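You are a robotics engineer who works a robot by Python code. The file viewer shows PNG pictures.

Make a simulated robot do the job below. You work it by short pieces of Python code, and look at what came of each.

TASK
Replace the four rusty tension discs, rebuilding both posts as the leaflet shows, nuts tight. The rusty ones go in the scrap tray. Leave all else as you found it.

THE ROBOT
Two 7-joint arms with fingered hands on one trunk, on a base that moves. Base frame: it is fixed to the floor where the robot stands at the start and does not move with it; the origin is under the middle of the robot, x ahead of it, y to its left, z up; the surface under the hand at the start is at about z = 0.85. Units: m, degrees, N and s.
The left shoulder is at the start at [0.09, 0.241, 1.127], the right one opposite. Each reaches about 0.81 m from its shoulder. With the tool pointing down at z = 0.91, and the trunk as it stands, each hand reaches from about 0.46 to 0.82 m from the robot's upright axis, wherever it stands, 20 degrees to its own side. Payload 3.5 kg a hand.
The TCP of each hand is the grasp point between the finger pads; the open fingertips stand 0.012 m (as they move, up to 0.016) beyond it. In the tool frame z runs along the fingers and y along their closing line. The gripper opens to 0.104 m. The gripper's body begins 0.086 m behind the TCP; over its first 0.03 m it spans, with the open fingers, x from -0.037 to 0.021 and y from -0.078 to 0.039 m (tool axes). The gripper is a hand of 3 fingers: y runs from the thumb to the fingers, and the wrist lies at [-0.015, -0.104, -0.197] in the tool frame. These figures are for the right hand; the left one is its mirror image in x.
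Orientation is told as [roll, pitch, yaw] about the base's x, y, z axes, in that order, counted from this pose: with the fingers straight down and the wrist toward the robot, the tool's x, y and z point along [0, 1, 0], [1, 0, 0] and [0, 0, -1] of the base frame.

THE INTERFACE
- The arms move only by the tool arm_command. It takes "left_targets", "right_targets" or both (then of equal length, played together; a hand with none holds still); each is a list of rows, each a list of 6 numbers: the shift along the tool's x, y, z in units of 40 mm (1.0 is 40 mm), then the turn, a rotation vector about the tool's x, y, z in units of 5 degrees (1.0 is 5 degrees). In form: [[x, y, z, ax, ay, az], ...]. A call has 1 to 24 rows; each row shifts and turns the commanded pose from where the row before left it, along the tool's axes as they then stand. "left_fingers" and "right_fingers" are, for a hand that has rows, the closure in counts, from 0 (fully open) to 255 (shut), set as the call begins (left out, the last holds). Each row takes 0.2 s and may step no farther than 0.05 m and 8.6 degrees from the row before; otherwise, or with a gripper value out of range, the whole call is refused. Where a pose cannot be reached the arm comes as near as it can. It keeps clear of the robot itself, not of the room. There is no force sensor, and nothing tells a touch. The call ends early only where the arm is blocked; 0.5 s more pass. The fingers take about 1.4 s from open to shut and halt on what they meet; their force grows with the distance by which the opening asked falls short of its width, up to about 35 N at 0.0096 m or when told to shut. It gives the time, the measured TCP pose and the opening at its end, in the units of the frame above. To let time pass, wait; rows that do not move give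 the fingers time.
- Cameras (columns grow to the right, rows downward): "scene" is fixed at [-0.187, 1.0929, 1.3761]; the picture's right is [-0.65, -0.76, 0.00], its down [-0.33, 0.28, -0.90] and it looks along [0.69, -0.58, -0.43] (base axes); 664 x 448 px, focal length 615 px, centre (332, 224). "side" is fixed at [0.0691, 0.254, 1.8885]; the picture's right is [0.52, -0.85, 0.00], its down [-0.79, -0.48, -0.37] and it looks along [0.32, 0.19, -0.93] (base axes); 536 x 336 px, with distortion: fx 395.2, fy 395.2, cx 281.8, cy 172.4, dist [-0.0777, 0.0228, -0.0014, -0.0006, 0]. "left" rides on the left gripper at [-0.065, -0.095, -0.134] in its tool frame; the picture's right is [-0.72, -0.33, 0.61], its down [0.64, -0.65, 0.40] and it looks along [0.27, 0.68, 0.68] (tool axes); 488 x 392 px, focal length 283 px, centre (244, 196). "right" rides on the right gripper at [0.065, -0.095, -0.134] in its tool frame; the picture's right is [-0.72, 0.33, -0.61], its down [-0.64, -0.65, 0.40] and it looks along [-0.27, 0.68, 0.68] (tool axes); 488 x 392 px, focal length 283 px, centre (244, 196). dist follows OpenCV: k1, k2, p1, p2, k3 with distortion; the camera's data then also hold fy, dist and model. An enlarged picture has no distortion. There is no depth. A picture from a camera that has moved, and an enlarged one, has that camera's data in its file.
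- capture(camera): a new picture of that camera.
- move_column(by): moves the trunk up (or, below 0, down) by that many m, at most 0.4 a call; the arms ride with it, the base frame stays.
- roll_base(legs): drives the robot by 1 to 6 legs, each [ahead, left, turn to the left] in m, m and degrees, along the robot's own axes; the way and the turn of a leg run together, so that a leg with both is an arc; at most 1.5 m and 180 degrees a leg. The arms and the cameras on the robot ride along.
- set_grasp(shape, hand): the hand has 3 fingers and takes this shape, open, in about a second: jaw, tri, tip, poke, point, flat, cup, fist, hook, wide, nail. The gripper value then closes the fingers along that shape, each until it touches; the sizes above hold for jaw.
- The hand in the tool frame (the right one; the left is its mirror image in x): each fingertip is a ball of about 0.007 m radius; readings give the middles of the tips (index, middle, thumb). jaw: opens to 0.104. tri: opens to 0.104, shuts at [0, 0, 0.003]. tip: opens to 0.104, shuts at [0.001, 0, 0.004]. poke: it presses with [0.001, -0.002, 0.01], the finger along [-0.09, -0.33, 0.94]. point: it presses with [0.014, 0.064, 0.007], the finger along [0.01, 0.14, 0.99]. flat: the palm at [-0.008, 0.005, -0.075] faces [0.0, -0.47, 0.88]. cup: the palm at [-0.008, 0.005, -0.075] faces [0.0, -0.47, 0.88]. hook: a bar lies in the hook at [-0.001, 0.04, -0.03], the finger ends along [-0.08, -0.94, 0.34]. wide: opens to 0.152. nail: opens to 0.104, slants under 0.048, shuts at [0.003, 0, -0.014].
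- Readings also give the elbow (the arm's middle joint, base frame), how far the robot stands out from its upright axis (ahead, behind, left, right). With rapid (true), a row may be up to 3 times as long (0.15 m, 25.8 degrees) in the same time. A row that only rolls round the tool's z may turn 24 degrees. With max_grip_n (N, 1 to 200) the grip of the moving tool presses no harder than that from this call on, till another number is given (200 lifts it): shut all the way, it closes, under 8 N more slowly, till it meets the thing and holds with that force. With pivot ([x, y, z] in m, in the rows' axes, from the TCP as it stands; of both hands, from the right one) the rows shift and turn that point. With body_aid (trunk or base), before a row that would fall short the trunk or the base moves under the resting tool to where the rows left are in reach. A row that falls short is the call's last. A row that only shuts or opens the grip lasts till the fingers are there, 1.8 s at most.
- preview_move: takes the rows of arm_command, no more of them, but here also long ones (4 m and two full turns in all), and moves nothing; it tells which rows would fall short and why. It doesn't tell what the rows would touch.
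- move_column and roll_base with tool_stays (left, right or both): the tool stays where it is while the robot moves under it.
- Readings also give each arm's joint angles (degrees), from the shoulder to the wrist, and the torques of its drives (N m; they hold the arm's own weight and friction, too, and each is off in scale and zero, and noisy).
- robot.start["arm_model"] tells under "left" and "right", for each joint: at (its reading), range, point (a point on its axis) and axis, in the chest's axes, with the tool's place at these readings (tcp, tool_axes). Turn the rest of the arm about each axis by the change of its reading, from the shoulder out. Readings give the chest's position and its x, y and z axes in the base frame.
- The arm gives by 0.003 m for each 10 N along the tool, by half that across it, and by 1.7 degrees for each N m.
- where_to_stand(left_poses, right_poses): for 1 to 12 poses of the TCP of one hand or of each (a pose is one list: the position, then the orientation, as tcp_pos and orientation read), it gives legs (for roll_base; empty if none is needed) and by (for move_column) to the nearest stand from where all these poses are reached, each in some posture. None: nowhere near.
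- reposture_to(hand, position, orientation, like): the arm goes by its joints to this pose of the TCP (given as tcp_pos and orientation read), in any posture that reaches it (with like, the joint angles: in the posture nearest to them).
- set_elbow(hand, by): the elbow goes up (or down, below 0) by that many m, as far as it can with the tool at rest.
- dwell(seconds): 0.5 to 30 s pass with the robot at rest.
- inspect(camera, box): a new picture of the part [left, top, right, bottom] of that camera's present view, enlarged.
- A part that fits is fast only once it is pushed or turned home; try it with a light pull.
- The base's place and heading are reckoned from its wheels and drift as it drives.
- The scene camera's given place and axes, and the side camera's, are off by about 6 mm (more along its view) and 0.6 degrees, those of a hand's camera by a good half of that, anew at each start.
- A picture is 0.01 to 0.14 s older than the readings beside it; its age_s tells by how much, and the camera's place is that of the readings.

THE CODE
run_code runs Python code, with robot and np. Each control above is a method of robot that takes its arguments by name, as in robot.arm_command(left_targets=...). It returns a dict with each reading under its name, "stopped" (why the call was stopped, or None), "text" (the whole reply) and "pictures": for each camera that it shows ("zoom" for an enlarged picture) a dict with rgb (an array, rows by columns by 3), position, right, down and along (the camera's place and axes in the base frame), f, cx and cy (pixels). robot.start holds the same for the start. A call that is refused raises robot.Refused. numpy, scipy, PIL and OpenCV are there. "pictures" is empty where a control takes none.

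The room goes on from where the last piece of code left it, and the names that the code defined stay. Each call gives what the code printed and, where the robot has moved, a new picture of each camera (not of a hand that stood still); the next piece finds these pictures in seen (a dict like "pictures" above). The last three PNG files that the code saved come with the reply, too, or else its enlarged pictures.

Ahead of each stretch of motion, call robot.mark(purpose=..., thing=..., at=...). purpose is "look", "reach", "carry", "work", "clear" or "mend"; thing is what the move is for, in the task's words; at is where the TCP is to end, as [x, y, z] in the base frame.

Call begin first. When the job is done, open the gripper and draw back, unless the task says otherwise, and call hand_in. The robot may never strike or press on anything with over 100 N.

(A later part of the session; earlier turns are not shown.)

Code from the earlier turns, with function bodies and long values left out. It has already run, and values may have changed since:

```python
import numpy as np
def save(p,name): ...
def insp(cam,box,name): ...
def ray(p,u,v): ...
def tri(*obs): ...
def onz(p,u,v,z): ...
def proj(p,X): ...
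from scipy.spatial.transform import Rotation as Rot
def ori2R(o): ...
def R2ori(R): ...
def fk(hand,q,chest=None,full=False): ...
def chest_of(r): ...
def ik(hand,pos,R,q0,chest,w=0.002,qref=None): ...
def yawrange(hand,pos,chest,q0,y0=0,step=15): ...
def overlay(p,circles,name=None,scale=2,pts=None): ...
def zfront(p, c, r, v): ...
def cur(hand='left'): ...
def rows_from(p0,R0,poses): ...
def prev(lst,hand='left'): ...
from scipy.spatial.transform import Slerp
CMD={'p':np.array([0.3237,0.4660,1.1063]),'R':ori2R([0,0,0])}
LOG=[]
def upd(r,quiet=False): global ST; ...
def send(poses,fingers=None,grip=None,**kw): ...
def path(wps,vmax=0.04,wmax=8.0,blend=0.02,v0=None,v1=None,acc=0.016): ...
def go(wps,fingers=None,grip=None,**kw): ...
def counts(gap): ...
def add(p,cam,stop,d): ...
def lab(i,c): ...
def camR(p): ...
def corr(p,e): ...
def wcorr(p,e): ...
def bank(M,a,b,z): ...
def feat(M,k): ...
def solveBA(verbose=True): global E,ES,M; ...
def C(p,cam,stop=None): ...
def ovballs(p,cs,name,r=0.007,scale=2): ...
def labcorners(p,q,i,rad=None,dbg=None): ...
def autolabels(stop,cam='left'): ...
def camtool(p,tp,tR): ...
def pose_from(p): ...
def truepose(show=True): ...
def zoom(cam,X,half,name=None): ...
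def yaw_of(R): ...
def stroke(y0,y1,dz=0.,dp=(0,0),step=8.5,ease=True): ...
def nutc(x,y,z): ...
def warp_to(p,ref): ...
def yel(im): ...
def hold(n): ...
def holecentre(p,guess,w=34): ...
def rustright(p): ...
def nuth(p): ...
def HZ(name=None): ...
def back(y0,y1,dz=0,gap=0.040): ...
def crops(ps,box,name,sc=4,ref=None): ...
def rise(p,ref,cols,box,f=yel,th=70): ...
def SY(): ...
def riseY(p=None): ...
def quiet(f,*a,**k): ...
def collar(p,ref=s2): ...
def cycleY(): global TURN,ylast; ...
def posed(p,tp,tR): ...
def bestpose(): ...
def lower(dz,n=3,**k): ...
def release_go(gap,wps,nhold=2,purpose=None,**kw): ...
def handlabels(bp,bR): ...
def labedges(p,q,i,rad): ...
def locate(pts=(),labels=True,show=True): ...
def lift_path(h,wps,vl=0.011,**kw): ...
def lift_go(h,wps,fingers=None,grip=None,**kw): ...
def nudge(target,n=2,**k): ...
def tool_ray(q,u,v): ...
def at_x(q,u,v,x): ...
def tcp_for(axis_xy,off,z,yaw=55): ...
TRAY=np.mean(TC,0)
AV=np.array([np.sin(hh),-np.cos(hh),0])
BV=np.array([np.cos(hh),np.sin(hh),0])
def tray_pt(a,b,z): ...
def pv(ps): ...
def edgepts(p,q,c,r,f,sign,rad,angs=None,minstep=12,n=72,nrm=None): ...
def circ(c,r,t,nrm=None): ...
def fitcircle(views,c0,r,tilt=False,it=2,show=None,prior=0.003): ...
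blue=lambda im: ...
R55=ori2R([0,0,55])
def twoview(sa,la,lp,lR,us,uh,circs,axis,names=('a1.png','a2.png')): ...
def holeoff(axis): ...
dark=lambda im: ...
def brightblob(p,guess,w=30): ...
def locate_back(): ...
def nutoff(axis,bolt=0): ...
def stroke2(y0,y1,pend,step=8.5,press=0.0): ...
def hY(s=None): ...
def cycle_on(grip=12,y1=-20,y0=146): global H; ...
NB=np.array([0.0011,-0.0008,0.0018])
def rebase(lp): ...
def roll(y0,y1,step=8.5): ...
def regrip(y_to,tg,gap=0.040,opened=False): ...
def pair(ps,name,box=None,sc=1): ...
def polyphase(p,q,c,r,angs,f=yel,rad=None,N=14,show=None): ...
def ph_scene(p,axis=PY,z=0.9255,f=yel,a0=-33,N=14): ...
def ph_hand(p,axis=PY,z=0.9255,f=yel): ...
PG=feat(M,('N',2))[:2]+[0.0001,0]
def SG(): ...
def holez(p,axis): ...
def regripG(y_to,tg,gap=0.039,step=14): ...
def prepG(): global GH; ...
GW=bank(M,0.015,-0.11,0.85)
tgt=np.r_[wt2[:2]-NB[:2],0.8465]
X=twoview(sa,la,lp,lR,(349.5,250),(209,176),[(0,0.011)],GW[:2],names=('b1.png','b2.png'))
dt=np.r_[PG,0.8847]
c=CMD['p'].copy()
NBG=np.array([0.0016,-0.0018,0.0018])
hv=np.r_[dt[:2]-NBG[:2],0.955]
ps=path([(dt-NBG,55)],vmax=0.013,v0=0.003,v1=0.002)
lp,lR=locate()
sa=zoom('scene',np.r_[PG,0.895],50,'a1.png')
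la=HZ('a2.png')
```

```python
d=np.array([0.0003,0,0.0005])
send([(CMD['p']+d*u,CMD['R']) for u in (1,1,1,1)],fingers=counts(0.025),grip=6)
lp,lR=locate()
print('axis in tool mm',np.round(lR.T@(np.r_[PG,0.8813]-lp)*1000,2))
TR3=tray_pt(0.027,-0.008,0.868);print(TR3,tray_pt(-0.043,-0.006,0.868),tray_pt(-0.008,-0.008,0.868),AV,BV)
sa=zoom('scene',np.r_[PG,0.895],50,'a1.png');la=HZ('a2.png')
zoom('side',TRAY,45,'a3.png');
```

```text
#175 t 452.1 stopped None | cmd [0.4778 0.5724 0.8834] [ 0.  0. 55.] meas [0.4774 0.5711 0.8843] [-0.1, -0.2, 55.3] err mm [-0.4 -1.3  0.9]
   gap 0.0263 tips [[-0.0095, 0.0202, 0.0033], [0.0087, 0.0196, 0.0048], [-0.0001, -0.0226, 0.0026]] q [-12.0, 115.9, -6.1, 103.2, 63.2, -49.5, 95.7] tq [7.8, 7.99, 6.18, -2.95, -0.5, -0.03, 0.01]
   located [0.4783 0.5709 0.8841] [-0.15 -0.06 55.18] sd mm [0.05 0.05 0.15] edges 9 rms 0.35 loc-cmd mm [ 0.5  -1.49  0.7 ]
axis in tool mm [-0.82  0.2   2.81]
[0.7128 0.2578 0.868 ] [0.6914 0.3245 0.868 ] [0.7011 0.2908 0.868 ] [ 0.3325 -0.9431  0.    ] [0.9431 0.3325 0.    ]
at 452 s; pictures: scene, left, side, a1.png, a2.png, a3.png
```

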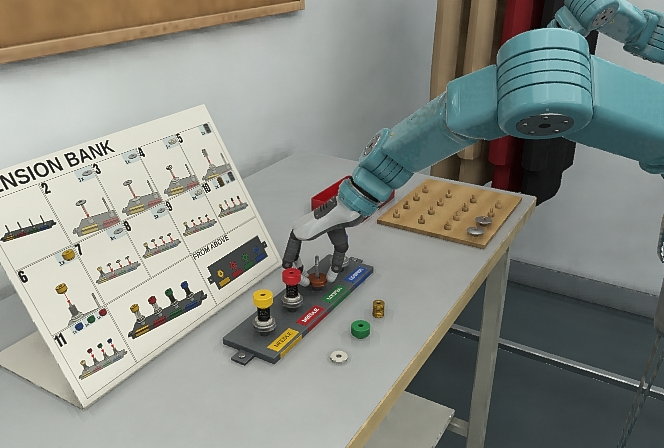

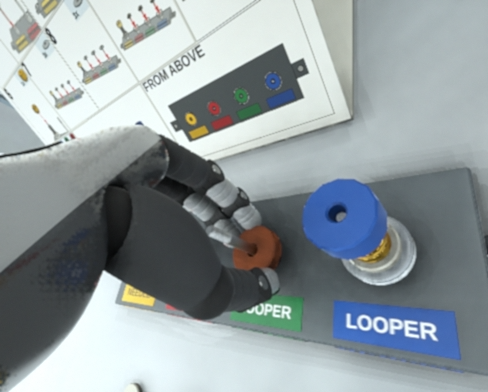

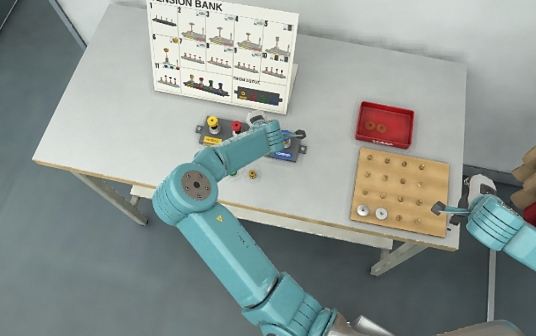

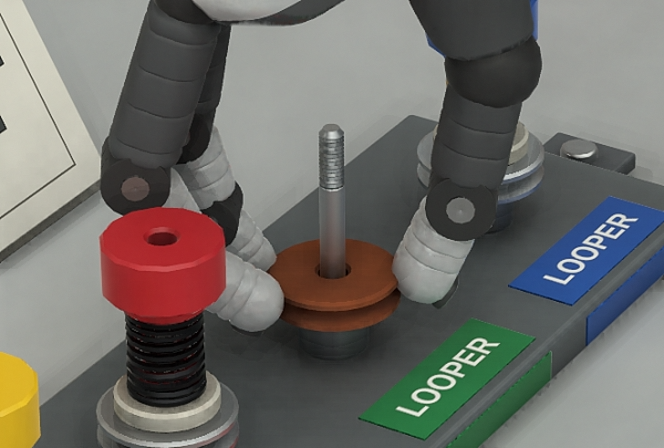

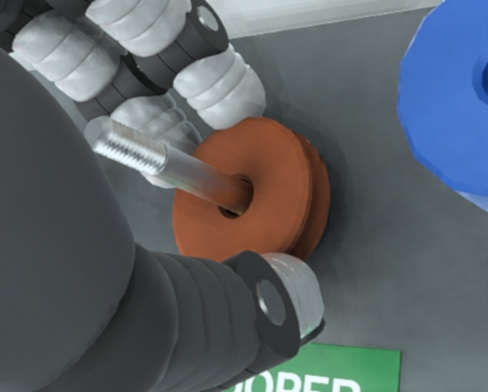

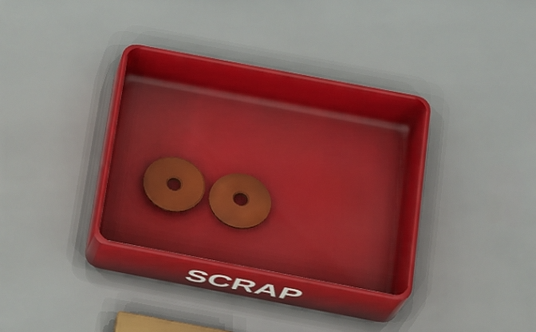

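```python
robot.mark(purpose='carry',thing='upper rusty disc of the green post',at=[float(x) for x in TR3])
c=CMD['p'].copy()
send([(c+np.r_[np.array([0.0002,-0.0003])*min(1,z/0.008),z],CMD['R']) for z in (0.002,0.008,0.017,0.027)])
lp,lR=locate()
print('axis in tool mm',np.round(lR.T@(np.r_[PG,lp[2]]-lp)*1000,2))
sa=zoom('scene',np.r_[PG,0.905],50,'a1.png');la=HZ('a2.png')
def traypath(T,yw):
    c=CMD['p'].copy()
    return lift_path(0.022,[(np.r_[c[:2]+(T[:2]-c[:2])*0.07,0.965],50,0.015),(np.r_[c[:2]+(T[:2]-c[:2])*0.5,0.965],(55+yw)/2,0.05),(np.r_[T[:2],0.935],yw,0.035),(T,yw)],vmax=0.042)
for a in (0.027,0.02):
  for yw in (8,0,16):
    T=tray_pt(a,-0.008,0.868);ps=traypath(T,yw);print(a,yw,len(ps),pv(ps))
```

```text
#176 t 453.4 stopped None | cmd [0.478  0.5721 0.9104] [ 0.  0. 55.] meas [0.4779 0.572  0.9123] [-0.1, -0.1, 55.3] err mm [-0.1 -0.1  1.9]
   gap 0.0257 tips [[-0.0098, 0.0203, 0.0047], [0.0088, 0.0191, 0.0026], [-0.0001, -0.0226, 0.0026]] q [-6.7, 117.5, -7.7, 103.5, 67.9, -51.1, 91.6] tq [7.74, 8.86, 6.6, -3.52, -0.46, 0.09, -0.05]
   located [0.4794 0.5707 0.9125] [-0.13 -0.02 55.14] sd mm [0.08 0.06 0.15] edges 10 rms 0.26 loc-cmd mm [ 1.39 -1.4   2.11]
axis in tool mm [ 0.18 -0.25 -0.  ]
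0.027 8 17 left hand would fall short: row 14, 15, 17 (row 14: joint 1, 2 at its end (1 is at the shoulder); short by 0.008 m and 1.0 degrees; another posture of the arm reaches the last pose; with body_aid the robot looks for a place from which the rows are in reach)
0.027 0 17 left hand would fall short: row 15, 17 (row 15: joint 1, 2 at its end (1 is at the shoulder); short by 0.026 m and 0.0 degrees; another posture of the arm reaches the last pose; with body_aid the robot looks for a place from which the rows are in reach)
0.027 16 17 left hand would fall short: row 14, 15, 17 (row 14: joint 1, 2 at its end (1 is at the shoulder); short by 0.019 m and 2.0 degrees; another posture of the arm reaches the last pose; with body_aid the robot looks for a place from which the rows are in reach)
0.02 8 17 left hand would fall short: row 15, 17 (row 15: joint 1, 2 at its end (1 is at the shoulder); short by 0.026 m and 0.0 degrees; another posture of the arm reaches the last pose; with body_aid the robot looks for a place from which the rows are in reach)
0.02 0 17 left hand would fall short: row 15, 16 (row 15: joint 1, 2 at its end (1 is at the shoulder); short by 0.009 m and 0.0 degrees; another posture of the arm reaches the last pose; with body_aid the robot looks for a place from which the rows are in reach)
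0.02 16 17 left hand would fall short: row 14, 15, 17 (row 14: joint 1, 2 at its end (1 is at the shoulder); short by 0.012 m and 1.0 degrees; another posture of the arm reaches the last pose; with body_aid the robot looks for a place from which the rows are in reach)
at 453 s; pictures: scene, left, side, a1.png, a2.png
```

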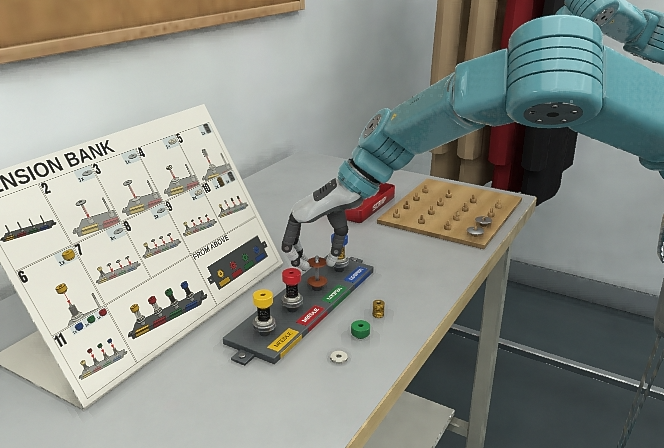

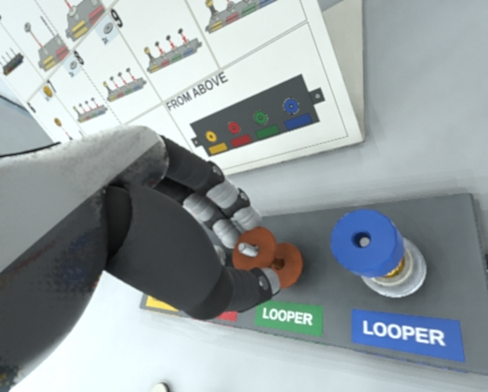

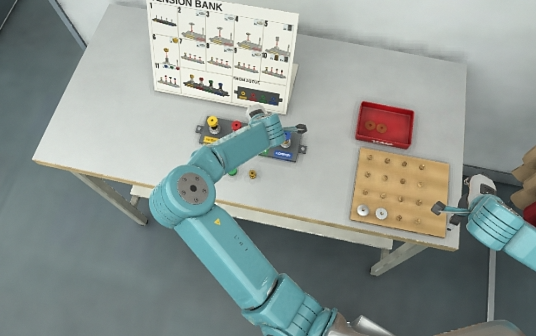

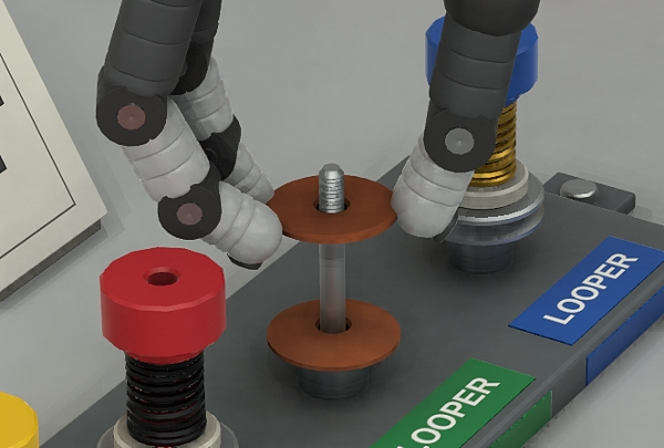

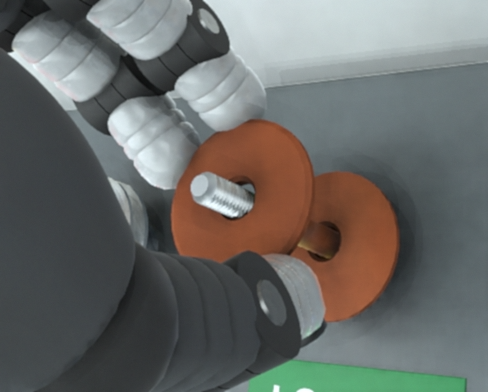

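```python
import itertools
for a,b in ((0.026,-0.008),(0.024,0.004),(0.026,-0.018),(0.008,0.021),(-0.026,0.022)):
  out=[]
  for yw in (30,19,8,-5,-20,-35,-50,-70):
    T=tray_pt(a,b,0.868)
    try:
        ps=traypath(T,yw);t=pv(ps)
    except Exception as e: t=str(e)
    import re
    m=re.search(r'short by ([0-9.]+) m',t)
    out.append((yw,len(ps),'ok' if 'every row' in t else (m.group(1) if m else t[:30])))
  print(a,b,out)
print(robot.start['arm_model']['left'])
```

```text
0.026 -0.008 [(30, 17, '0.01'), (19, 17, '0.022'), (8, 17, '0.007'), (-5, 17, '0.017'), (-20, 18, '0.012'), (-35, 19, '0.009'), (-50, 21, '0.005'), (-70, 24, '0.017')]
0.024 0.004 [(30, 17, '0.016'), (19, 17, '0.031'), (8, 17, '0.017'), (-5, 17, '0.008'), (-20, 18, '0.013'), (-35, 19, '0.022'), (-50, 21, '0.013'), (-70, 24, '0.026')]
0.026 -0.018 [(30, 17, '0.033'), (19, 17, '0.014'), (8, 17, '0.018'), (-5, 17, '0.009'), (-20, 18, '0.009'), (-35, 19, '0.017'), (-50, 21, '0.021'), (-70, 24, '0.009')]
0.008 0.021 [(30, 17, '0.018'), (19, 17, '0.033'), (8, 17, '0.021'), (-5, 17, '0.015'), (-20, 18, '0.024'), (-35, 19, '0.006'), (-50, 21, '0.022'), (-70, 24, '0.01')]
-0.026 0.022 [(30, 16, '0.021'), (19, 16, '0.004'), (8, 16, '0.008'), (-5, 16, '0.018'), (-20, 17, '0.019'), (-35, 19, '0.018'), (-50, 21, '0.014'), (-70, 24, '0.006')]
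{'at': [4.8, 72.41, 66.79, 123.6, 91.22, -115.17, 19.09], 'range': [[-66.0, 170.0], [-23.0, 147.0], [-147.0, 147.0], [2.0, 144.0], [-164.0, 164.0], [-115.0, 115.0], [-172.0, 172.0]], 'point': [[0.02, 0.1735, 0.0], [0.02, 0.2405, 0.0], [0.0223, 0.3268, -0.0272], [0.0368, 0.536, -0.0648], [0.0649, 0.5368, 0.0245], [0.1127, 0.4808, 0.1989], [0.1537, 0.4808, 0.1623]], 'axis': [[0.0, -1.0, 0.0], [0.9965, 0.0, 0.0837], [-0.0253, -0.9533, 0.3011], [0.9473, -0.1191, -0.2974], [-0.252, 0.2961, -0.9213], [-0.218, -0.9449, -0.2441], [-0.7462, 0.0002, 0.6658]], 'slides': [False, False, False, False, False, False, False], 'tcp': [0.2536, 0.4657, 0.0258], 'tool_axes': [[0.0002, 1.0, 0.0], [0.9808, -0.0002, 0.1953], [0.1953, 0.0, -0.9808]]}
at 453 s; pictures: scene, side
```

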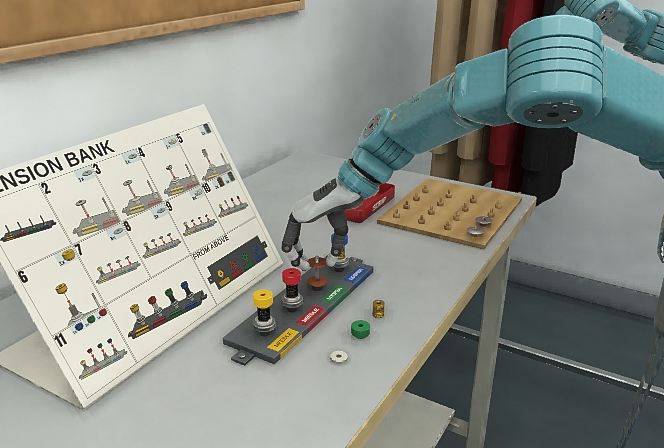

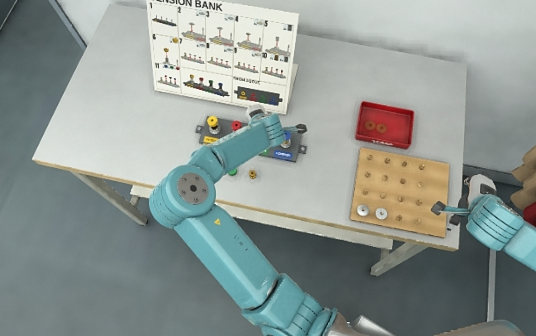

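```python
def traypath2(T,ori,h=0.022):
    c=CMD['p'].copy();Rf=ori2R(ori);sl=Slerp([0,1],Rot.from_matrix([CMD['R'],Rf]))
    return lift_path(h,[(np.r_[c[:2]+(T[:2]-c[:2])*0.07,0.965],sl(0.08).as_matrix(),0.015),(np.r_[c[:2]+(T[:2]-c[:2])*0.5,0.965],sl(0.6).as_matrix(),0.05),(np.r_[T[:2],0.925],Rf,0.035),(T,Rf)],vmax=0.042)
def chk(ps):
    t=pv(ps);m=re.search(r'row ([0-9, ]+)\(.*short by ([0-9.]+) m',t)
    return 'ok' if 'every row' in t else (m.group(1)+m.group(2) if m else t[:40])
T=tray_pt(0.026,-0.008,0.869)
for yw in (19,5,-10):
  for r,p in ((-8,0),(-14,0),(8,0),(0,8),(0,-8),(-8,-8),(-12,-8)):
    ps=traypath2(T,[r,p,yw]);print(yw,r,p,np.round(ori2R([r,p,yw])[:,2],2),len(ps),chk(ps))
```

```text
19 -8 0 [ 0.05 -0.13 -0.99] 17 15, 16 0.01
19 -14 0 [ 0.08 -0.23 -0.97] 17 ok
19 8 0 [-0.05  0.13 -0.99] 17 13, 14, 15, 17 0.01
19 0 8 [-0.13 -0.05 -0.99] 17 13, 14, 15 0.007
19 0 -8 [ 0.13  0.05 -0.99] 17 15, 16 0.025
19 -8 -8 [ 0.18 -0.09 -0.98] 17 ok
19 -12 -8 [ 0.2  -0.15 -0.97] 17 ok
5 -8 0 [ 0.01 -0.14 -0.99] 17 16 0.007
5 -14 0 [ 0.02 -0.24 -0.97] 17 ok
5 8 0 [-0.01  0.14 -0.99] 17 14, 15, 17 0.018
5 0 8 [-0.14 -0.01 -0.99] 17 14, 15, 17 0.028
5 0 -8 [ 0.14  0.01 -0.99] 17 ok
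5 -8 -8 [ 0.15 -0.13 -0.98] 17 ok
5 -12 -8 [ 0.15 -0.2  -0.97] 17 ok
-10 -8 0 [-0.02 -0.14 -0.99] 17 16 0.017
-10 -14 0 [-0.04 -0.24 -0.97] 17 15, 16 0.005
-10 8 0 [ 0.02  0.14 -0.99] 17 15, 17 0.022
-10 0 8 [-0.14  0.02 -0.99] 17 14, 15, 17 0.022
-10 0 -8 [ 0.14 -0.02 -0.99] 17 ok
-10 -8 -8 [ 0.11 -0.16 -0.98] 17 ok
-10 -12 -8 [ 0.1  -0.23 -0.97] 17 ok
at 453 s; pictures: scene, side
```

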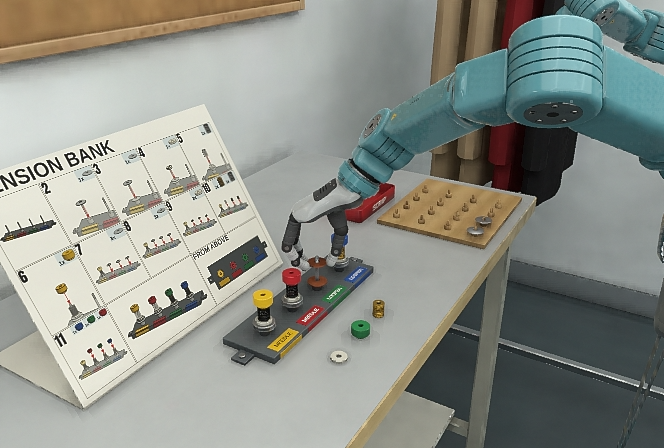

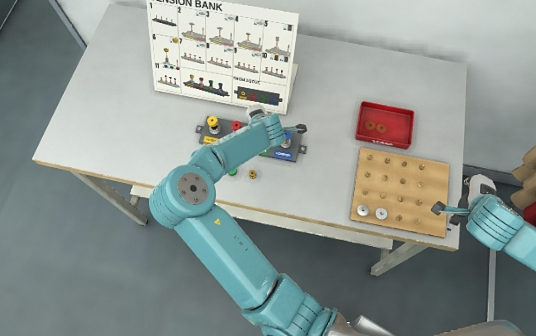

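```python
zt=zoom('side',TRAY,45,'a3.png');q=C(zt,'side')
for uv in ((128,50),(425,101),(406,297),(95,238),(174,184),(240,199)):
    X=onz(q,*uv,0.880 if uv not in((174,184),(240,199)) else 0.855);print(uv,np.round([(X-TRAY)@AV,(X-TRAY)@BV],4))
for b in (0.0,-0.003):
 for ori in ([-8,-8,12],[-10,-6,12],[-12,-5,15],[-12,-8,19]):
  T=tray_pt(0.026,b,0.868);ps=traypath2(T,ori);R=ori2R(ori)
  pts={'thumb tip':(0,-0.027,0.003),'thumb knuckle':(0,-0.036,-0.016),'idx tip':(-0.009,0.026,0.004),'mid tip':(0.009,0.026,0.004),'idx kn':(-0.009,0.038,-0.008)}
  print(b,ori,chk(ps),{k:np.round([(T+NB+R@np.array(v)-TRAY)@AV,(T+NB+R@np.array(v)-TRAY)@BV,(T+NB+R@np.array(v))[2]],3).tolist() for k,v in pts.items()})
```

```text
(128, 50) [-0.0775  0.0555]
(425, 101) [0.0771 0.0577]
(406, 297) [ 0.0777 -0.0574]
(95, 238) [-0.0788 -0.0575]
(174, 184) [-0.0404 -0.0036]
(240, 199) [-0.0056 -0.0051]
0.0 [-8, -8, 12] ok {'thumb tip': [0.024, -0.025, 0.863], 'thumb knuckle': [0.02, -0.036, 0.88], 'idx tip': [0.04, 0.025, 0.871], 'mid tip': [0.022, 0.028, 0.868], 'idx kn': [0.04, 0.036, 0.884]}
0.0 [-10, -6, 12] ok {'thumb tip': [0.024, -0.026, 0.864], 'thumb knuckle': [0.02, -0.036, 0.882], 'idx tip': [0.04, 0.025, 0.87], 'mid tip': [0.022, 0.028, 0.867], 'idx kn': [0.039, 0.036, 0.883]}
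0.0 [-12, -5, 15] ok {'thumb tip': [0.026, -0.026, 0.865], 'thumb knuckle': [0.021, -0.036, 0.882], 'idx tip': [0.039, 0.026, 0.87], 'mid tip': [0.021, 0.028, 0.866], 'idx kn': [0.037, 0.037, 0.883]}
0.0 [-12, -8, 19] ok {'thumb tip': [0.028, -0.026, 0.863], 'thumb knuckle': [0.024, -0.037, 0.88], 'idx tip': [0.037, 0.027, 0.871], 'mid tip': [0.019, 0.027, 0.868], 'idx kn': [0.035, 0.037, 0.885]}
-0.003 [-8, -8, 12] ok {'thumb tip': [0.024, -0.028, 0.863], 'thumb knuckle': [0.02, -0.039, 0.88], 'idx tip': [0.04, 0.022, 0.871], 'mid tip': [0.022, 0.025, 0.868], 'idx kn': [0.04, 0.033, 0.884]}
-0.003 [-10, -6, 12] ok {'thumb tip': [0.024, -0.029, 0.864], 'thumb knuckle': [0.02, -0.039, 0.882], 'idx tip': [0.04, 0.022, 0.87], 'mid tip': [0.022, 0.025, 0.867], 'idx kn': [0.039, 0.033, 0.883]}
-0.003 [-12, -5, 15] ok {'thumb tip': [0.026, -0.029, 0.865], 'thumb knuckle': [0.021, -0.039, 0.882], 'idx tip': [0.039, 0.023, 0.87], 'mid tip': [0.021, 0.025, 0.866], 'idx kn': [0.037, 0.034, 0.883]}
-0.003 [-12, -8, 19] ok {'thumb tip': [0.028, -0.029, 0.863], 'thumb knuckle': [0.024, -0.04, 0.88], 'idx tip': [0.037, 0.024, 0.871], 'mid tip': [0.019, 0.024, 0.868], 'idx kn': [0.035, 0.034, 0.885]}
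at 453 s; pictures: scene, side, a3.png
```

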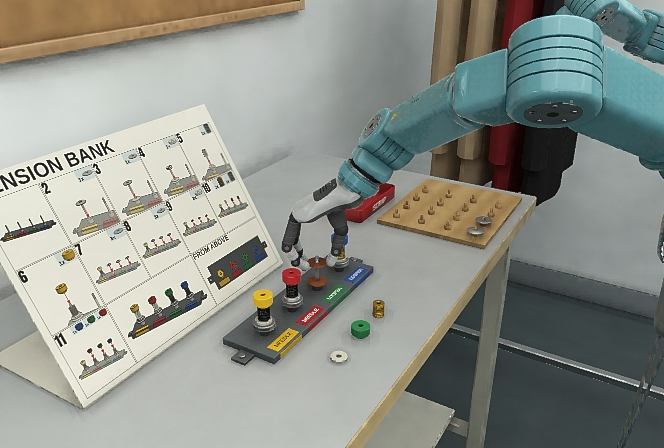

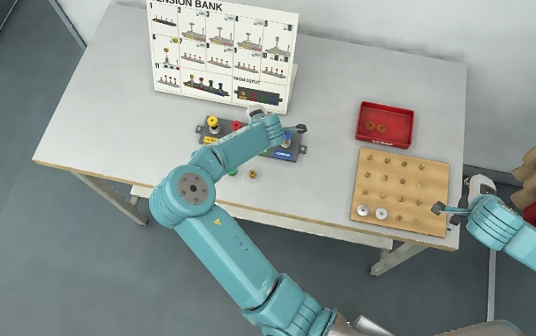

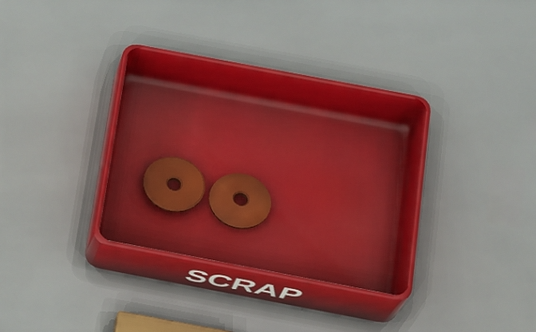

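```python
best=None
for a,b,ori in ((0.042,-0.005,[-12,-8,15]),(0.040,-0.004,[-14,-8,15]),(0.026,0,[-10,-6,12])):
    T=tray_pt(a,b,0.8685);ps=traypath2(T,ori);r=chk(ps);print(a,b,ori,r)
    if r=='ok' and best is None: best=(T,ps)
T,ps=best
robot.mark(purpose='carry',thing='upper rusty disc of the green post',at=[float(x) for x in T])
send(ps)
zoom('scene',np.r_[TRAY[:2],0.87],70,'a1.png');HZ('a2.png');
```

```text
0.042 -0.005 [-12, -8, 15] 17 0.006
0.04 -0.004 [-14, -8, 15] ok
0.026 0 [-10, -6, 12] ok
#177 t 457.3 stopped None | cmd [0.7209 0.2469 0.8685] [-14.  -8.  15.] meas [0.7229 0.2469 0.8746] [-14.1, -8.0, 15.3] err mm [2.  0.  6.1]
   gap 0.0268 tips [[-0.0092, 0.0188, 0.0036], [0.0088, 0.0191, 0.0026], [-0.0004, -0.0214, 0.0027]] q [-66.7, 146.7, 52.0, 74.3, 60.4, -31.2, 88.1] tq [17.08, -0.51, 6.61, -2.45, -0.33, 0.27, -0.06]
t: 457.3
left_tcp_pos: [0.7229, 0.2469, 0.8746]
left_orientation: [-14.1, -8.0, 15.3]
left_finger_gap: 0.0268
left_shape: tri
left_fingertips: [[-0.0092, 0.0188, 0.0036], [0.0088, 0.0191, 0.0026], [-0.0004, -0.0214, 0.0027]]
left_joint angles: [-66.7, 146.7, 52.0, 74.3, 60.4, -31.2, 88.1]
left_joint torques: [17.08, -0.51, 6.61, -2.45, -0.33, 0.27, -0.06]
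left_elbow: [0.3529, 0.3887, 1.163]
left hand out of reach, approached as far as the arm can: row 17 (row 17: joint 1, 2 at its end (1 is at the shoulder); short by 0.006 m and 0.0 degrees)
right_tcp_pos: [0.4966, 0.046, 1.0657]
right_orientation: [0.0, 0.1, 0.1]
right_finger_gap: 0.1034
right_shape: jaw
right_fingertips: [[0.0055, 0.0581, 0.0027], [-0.0117, 0.0586, 0.0041], [0.0006, -0.0595, 0.0021]]
right_joint angles: [110.8, 4.4, -73.4, 96.7, -116.8, 105.8, -95.6]
right_joint torques: [11.56, 1.71, 5.05, -1.34, -0.53, -0.09, 0.04]
right_elbow: [0.3882, -0.2353, 1.1844]
left joints allow a turn about the tool's z of: [20.0, 0.0]
trunk travel left (down, up): [-0.222, 0.532]
robot x, y, heading: [-0.0049, 0.0023, -0.0]
stands out: [0.772, 0.24, 0.464, 0.303]
chest position: [0.0714, -0.0005, 1.1284]
chest axes: [[0.9802, 0.0, -0.1979], [0.0, 1.0, 0.0], [0.1979, 0.0, 0.9802]]
at 457 s; pictures: scene, left, side, a1.png, a2.png
```

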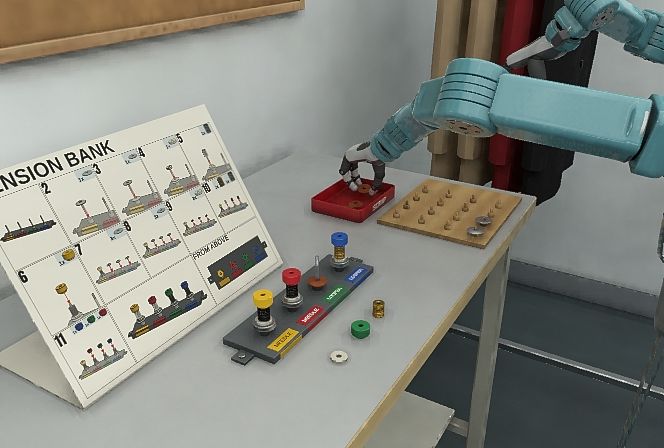

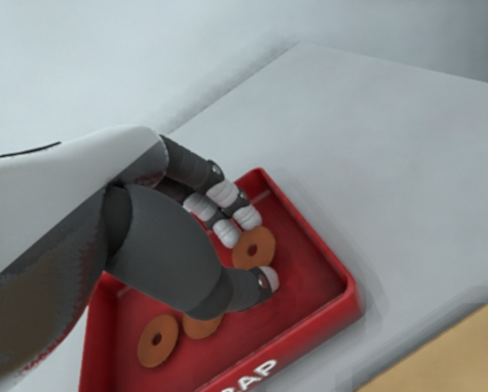

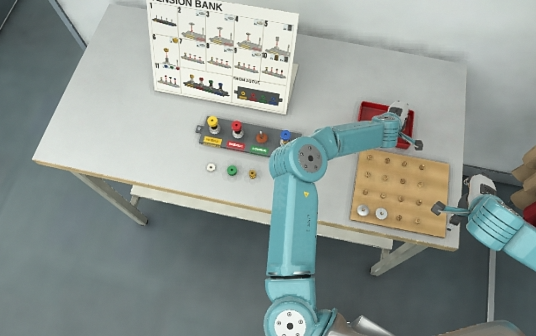

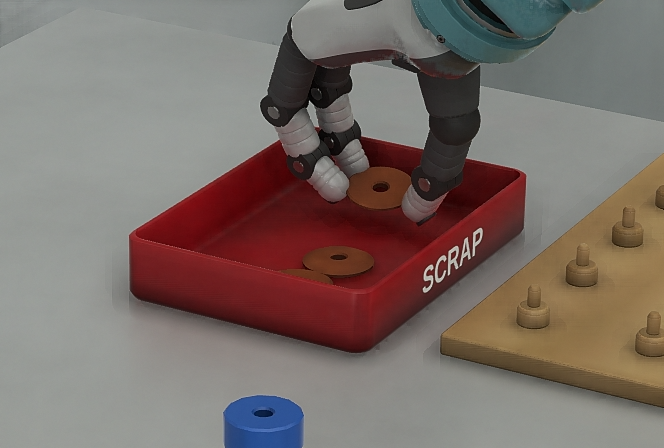

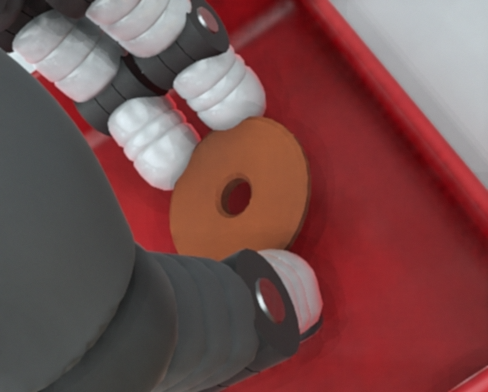

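```python
CMD['p']=LOG[-1]['p']-np.array([0.001,-0.0005,0.001])
d=np.array([-0.003,0.003,-0.005]);ps=[(CMD['p']+d*u,CMD['R']) for u in (0.6,1)]
r=chk(ps);print(r)
if r=='ok':
    send(ps)
robot.mark(purpose='clear',thing='upper rusty disc of the green post',at=[float(x) for x in CMD['p']])
send(hold(2),fingers=counts(0.041))
zoom('scene',np.r_[TRAY[:2],0.87],70,'a1.png');HZ('a2.png');
```

```text
ok
#178 t 458.0 stopped None | cmd [0.7189 0.2504 0.8686] [-14.  -8.  15.] meas [0.7201 0.2504 0.8706] [-14.1, -8.0, 15.4] err mm [1.2 0.  2. ]
   gap 0.0268 tips [[-0.0092, 0.0188, 0.0036], [0.0088, 0.0191, 0.0026], [-0.0004, -0.0214, 0.0027]] q [-67.0, 146.0, 51.8, 74.8, 59.1, -30.9, 88.9] tq [16.56, 0.02, 6.53, -2.75, -0.4, 0.45, -0.04]
#179 t 459.6 stopped None | cmd [0.7189 0.2504 0.8686] [-14.  -8.  15.] meas [0.7196 0.2508 0.8709] [-14.1, -8.0, 15.4] err mm [0.7 0.4 2.3]
   gap 0.0407 tips [[-0.0085, 0.0279, 0.0036], [0.0088, 0.0275, 0.0041], [0.0001, -0.0286, 0.003]] q [-67.0, 146.0, 51.8, 74.8, 59.2, -30.9, 88.8] tq [16.3, 0.01, 6.26, -2.89, -0.23, 0.21, -0.14]
at 460 s; pictures: scene, left, side, a1.png, a2.png
```

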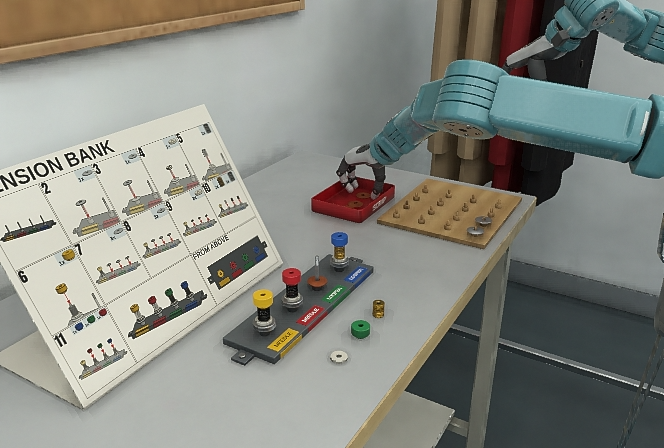

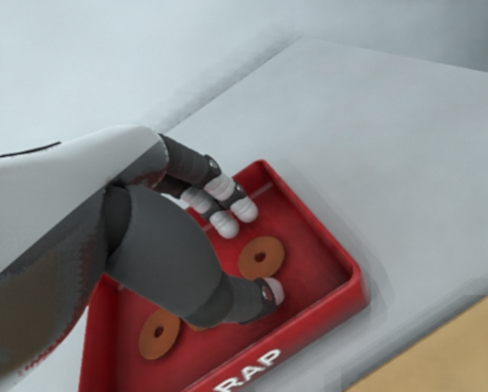

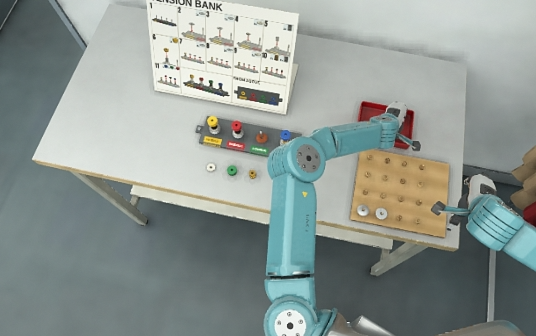

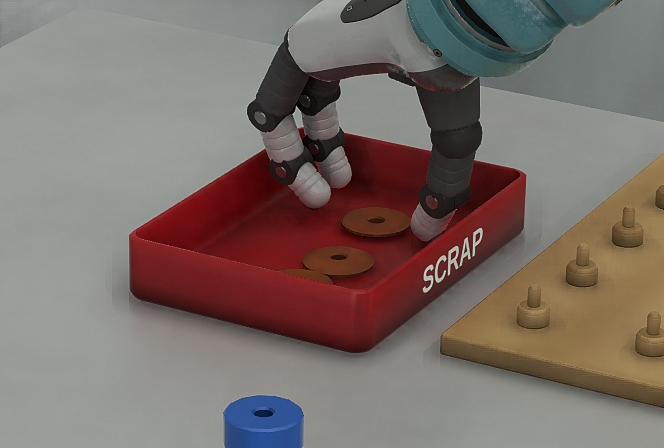

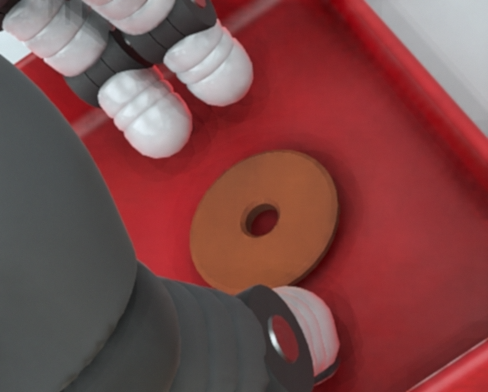

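```python
dt=np.r_[PG,0.879];hv=np.r_[dt[:2]-np.array([0.0011,-0.0014]),0.893]
robot.mark(purpose='reach',thing='lower rusty disc of the green post',at=[float(x) for x in dt])
c=CMD['p'].copy();sl=Slerp([0,1],Rot.from_matrix([CMD['R'],R55]))
ps=path([(c+np.array([-0.008,0.012,0.045]),CMD['R'],0.015),(np.r_[c[:2]+(hv[:2]-c[:2])*0.4,0.965],sl(0.3).as_matrix(),0.05),(np.r_[hv[:2],0.968],55,0.022),(hv,55)],vmax=0.042)
print(len(ps),chk(ps))
if chk(ps)=='ok':
    send(ps)
    lp,lR=locate()
    print('axis in tool mm',np.round(lR.T@(np.r_[PG,0.8756]-lp)*1000,2))
    sa=zoom('scene',np.r_[PG,0.895],50,'a1.png');la=HZ('a2.png')
```

```text
16 ok
#180 t 463.1 stopped None | cmd [0.478 0.572 0.893] [ 0.  0. 55.] meas [0.4756 0.5708 0.8925] [0.1, 0.0, 55.3] err mm [-2.4 -1.2 -0.5]
   gap 0.0408 tips [[-0.0085, 0.0279, 0.0036], [0.0088, 0.0278, 0.0043], [0.0004, -0.0277, 0.0032]] q [-26.7, 94.4, 28.8, 103.3, 54.1, -70.8, 80.7] tq [7.23, 7.33, 7.43, -0.71, -0.6, 0.22, -0.06]
   located [0.4775 0.5709 0.893 ] [ 0.05  0.1  55.37] sd mm [0.06 0.05 0.16] edges 9 rms 0.32 loc-cmd mm [-0.51 -1.07 -0.  ]
axis in tool mm [-1.53  0.67 17.4 ]
at 463 s; pictures: scene, left, side, a1.png, a2.png
```

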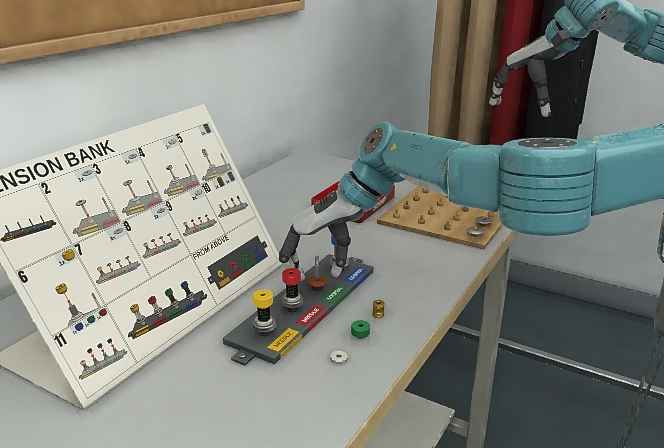

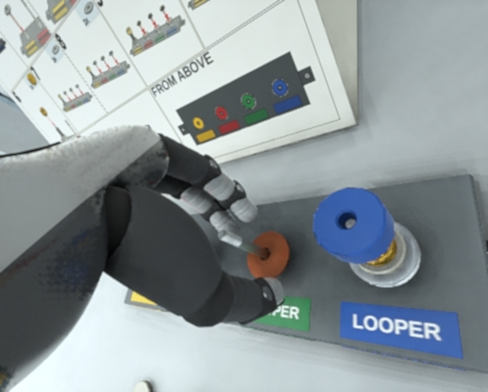

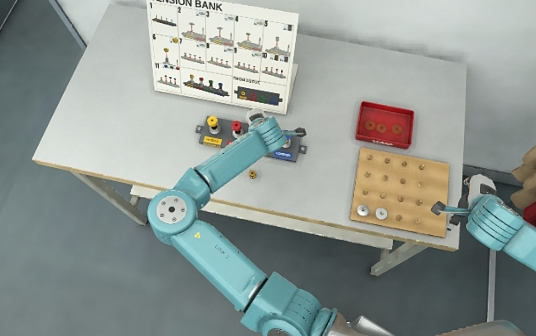

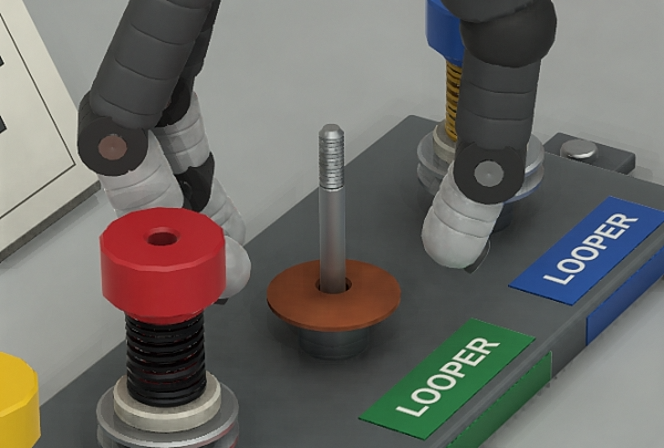

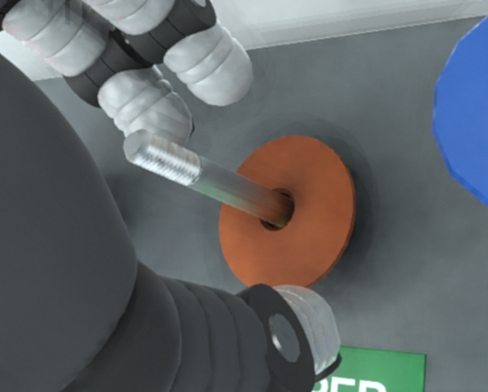

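```python
d=np.array([0.0010,0.0,-0.0146])
send([(CMD['p']+d*u,CMD['R']) for u in (0.45,0.85,1)])
lp,lR=locate()
print('axis in tool mm',np.round(lR.T@(np.r_[PG,0.8756]-lp)*1000,2))
o=lR.T@(np.r_[PG,0.8756]-lp)
if np.linalg.norm(o[:2])<0.0018 and abs(lp[2]-0.879)<0.0012:
    d=np.r_[PG,0.879]-lp;d[np.abs(d)<0.0003]=0
    send([(CMD['p']+d,CMD['R'])]*4,fingers=counts(0.025),grip=6)
    lp,lR=locate()
    print('axis in tool mm',np.round(lR.T@(np.r_[PG,0.8756]-lp)*1000,2))
sa=zoom('scene',np.r_[PG,0.895],50,'a1.png');la=HZ('a2.png')
```

```text
#181 t 464.0 stopped None | cmd [0.479  0.572  0.8784] [ 0.  0. 55.] meas [0.4773 0.5712 0.8786] [0.0, 0.0, 55.3] err mm [-1.7 -0.8  0.2]
   gap 0.0408 tips [[-0.0085, 0.0279, 0.0036], [0.0088, 0.0278, 0.0043], [0.0004, -0.0277, 0.0032]] q [-28.5, 95.3, 27.4, 102.8, 53.3, -68.2, 82.9] tq [7.04, 7.03, 7.39, -0.11, -0.67, 0.09, -0.03]
   located [0.4779 0.5712 0.8788] [-0.03  0.05 55.37] sd mm [0.04 0.05 0.14] edges 8 rms 0.24 loc-cmd mm [-1.15 -0.78  0.36]
axis in tool mm [-1.38  0.2   3.16]
#182 t 465.2 stopped None | cmd [0.4803 0.5714 0.8784] [ 0.  0. 55.] meas [0.4785 0.571  0.8784] [0.0, 0.0, 55.3] err mm [-1.8 -0.4 -0. ]
   gap 0.028 tips [[-0.0089, 0.0194, 0.0042], [0.0088, 0.0187, 0.0031], [-0.0002, -0.0213, 0.0024]] q [-28.8, 95.7, 27.3, 102.6, 53.6, -67.8, 83.1] tq [7.55, 6.77, 7.5, -0.94, -0.6, 0.12, -0.09]
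   located [0.4792 0.5713 0.8785] [-0.02  0.08 55.36] sd mm [0.04 0.05 0.14] edges 9 rms 0.5 loc-cmd mm [-1.14 -0.12  0.13]
axis in tool mm [-0.37 -0.54  2.93]
at 465 s; pictures: scene, left, side, a1.png, a2.png
```

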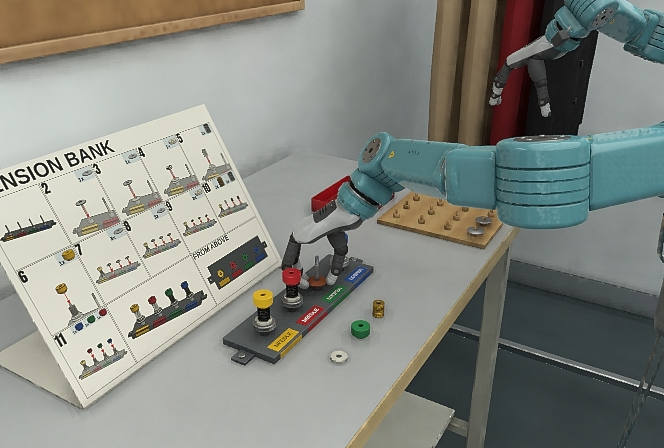

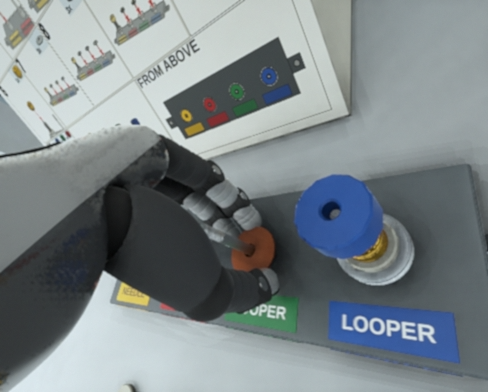

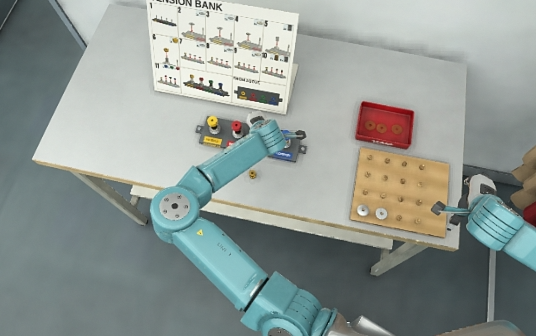

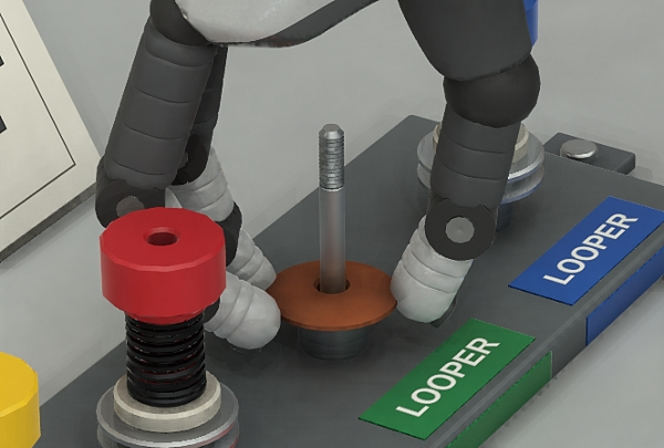

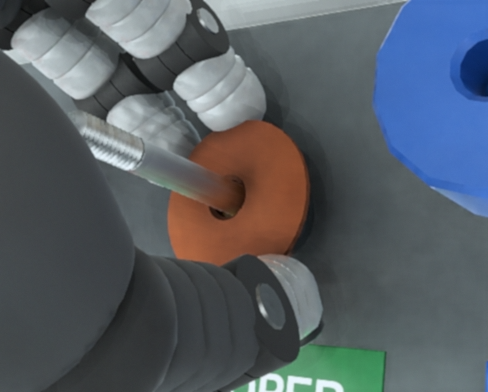

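```python
rebase(lp)
T=tray_pt(0.014,0.006,0.8685)
robot.mark(purpose='carry',thing='lower rusty disc of the green post',at=[float(x) for x in T])
c=CMD['p'].copy()
send([(c+np.r_[np.array([0.0,-0.0003])*min(1,z/0.008),z],CMD['R']) for z in (0.002,0.009,0.020,0.032)])
lp,lR=locate()
print('axis in tool mm',np.round(lR.T@(np.r_[PG,lp[2]]-lp)*1000,2))
sa=zoom('scene',np.r_[PG,0.905],50,'a1.png');la=HZ('a2.png')
zt=zoom('side',TRAY,45,'a3.png')
for ori in ([-10,-8,12],[-14,-8,15],[-8,-6,10]):
  for a,b in ((0.014,0.006),(0.02,0.006),(-0.025,0.006)):
    ps=traypath2(tray_pt(a,b,0.8655),ori);print(ori,a,b,len(ps),chk(ps))
```

```text
#183 t 466.4 stopped None | cmd [0.4781 0.5718 0.9087] [ 0.  0. 55.] meas [0.4772 0.5706 0.9117] [0.0, 0.0, 55.3] err mm [-0.9 -1.2  3. ]
   gap 0.0263 tips [[-0.0094, 0.02, 0.0034], [0.0093, 0.0195, 0.0045], [-0.0004, -0.0208, 0.003]] q [-23.7, 93.7, 29.6, 104.0, 55.3, -74.0, 78.5] tq [7.4, 7.81, 7.53, 0.12, -0.19, -0.07, -0.2]
   located [0.4776 0.5697 0.9112] [ 0.03  0.13 55.34] sd mm [0.08 0.06 0.15] edges 9 rms 0.29 loc-cmd mm [-0.46 -2.08  2.49]
axis in tool mm [-0.75  1.64 -0.  ]
[-10, -8, 12] 0.014 0.006 17 ok
[-10, -8, 12] 0.02 0.006 17 ok
[-10, -8, 12] -0.025 0.006 16 ok
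[-14, -8, 15] 0.014 0.006 17 ok
[-14, -8, 15] 0.02 0.006 17 ok
[-14, -8, 15] -0.025 0.006 16 ok
[-8, -6, 10] 0.014 0.006 17 ok
[-8, -6, 10] 0.02 0.006 17 ok
[-8, -6, 10] -0.025 0.006 16 ok
at 466 s; pictures: scene, left, side, a1.png, a2.png, a3.png
```

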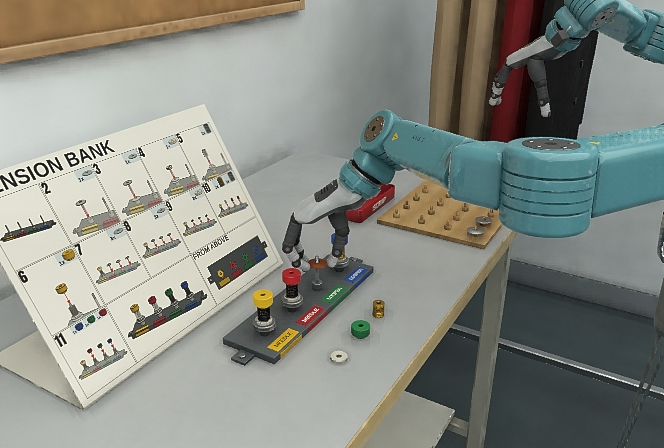

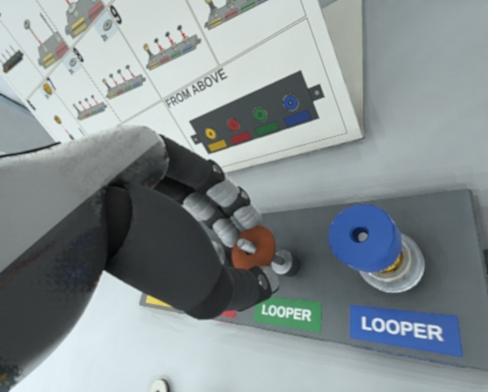

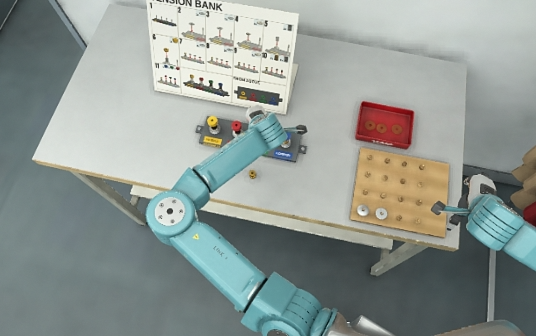

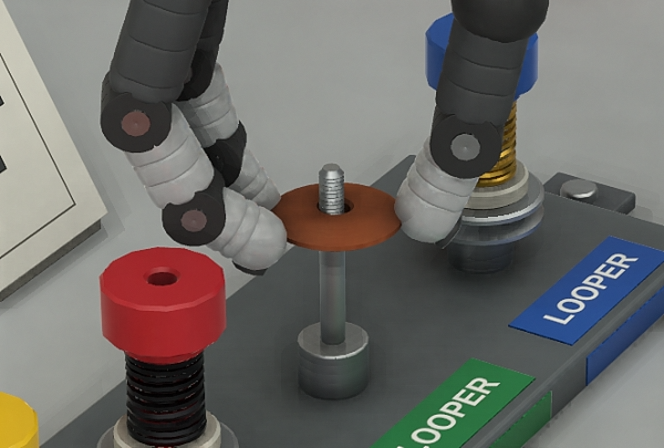

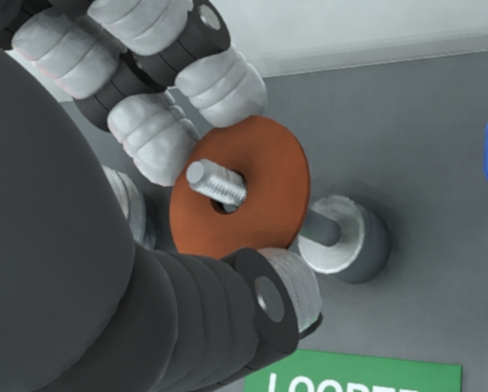

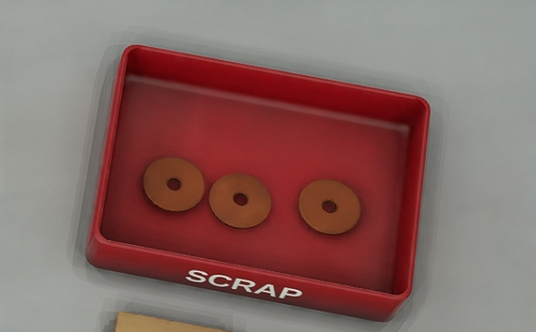

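```python
T=tray_pt(0.014,0.010,0.8685);ps=traypath2(T,[-10,-7,14]);r=chk(ps);print(r)
if r=='ok':
    robot.mark(purpose='carry',thing='lower rusty disc of the green post',at=[float(x) for x in T])
    rr=send(ps)
    zoom('scene',np.r_[TRAY[:2],0.87],70,'a1.png');HZ('a2.png');
```

```text
ok
#184 t 470.5 stopped None | cmd [0.7254 0.2761 0.8685] [-10.  -7.  14.] meas [0.7257 0.2757 0.8702] [-10.1, -6.8, 14.3] err mm [ 0.3 -0.4  1.7]
   gap 0.0255 tips [[-0.009, 0.0175, 0.0038], [0.0084, 0.0189, 0.003], [-0.0005, -0.0222, 0.0031]] q [-67.0, 146.8, 50.9, 69.7, 68.2, -31.1, 77.0] tq [17.47, -0.11, 6.39, -3.33, -0.3, 0.38, -0.06]
at 470 s; pictures: scene, left, side, a1.png, a2.png
```

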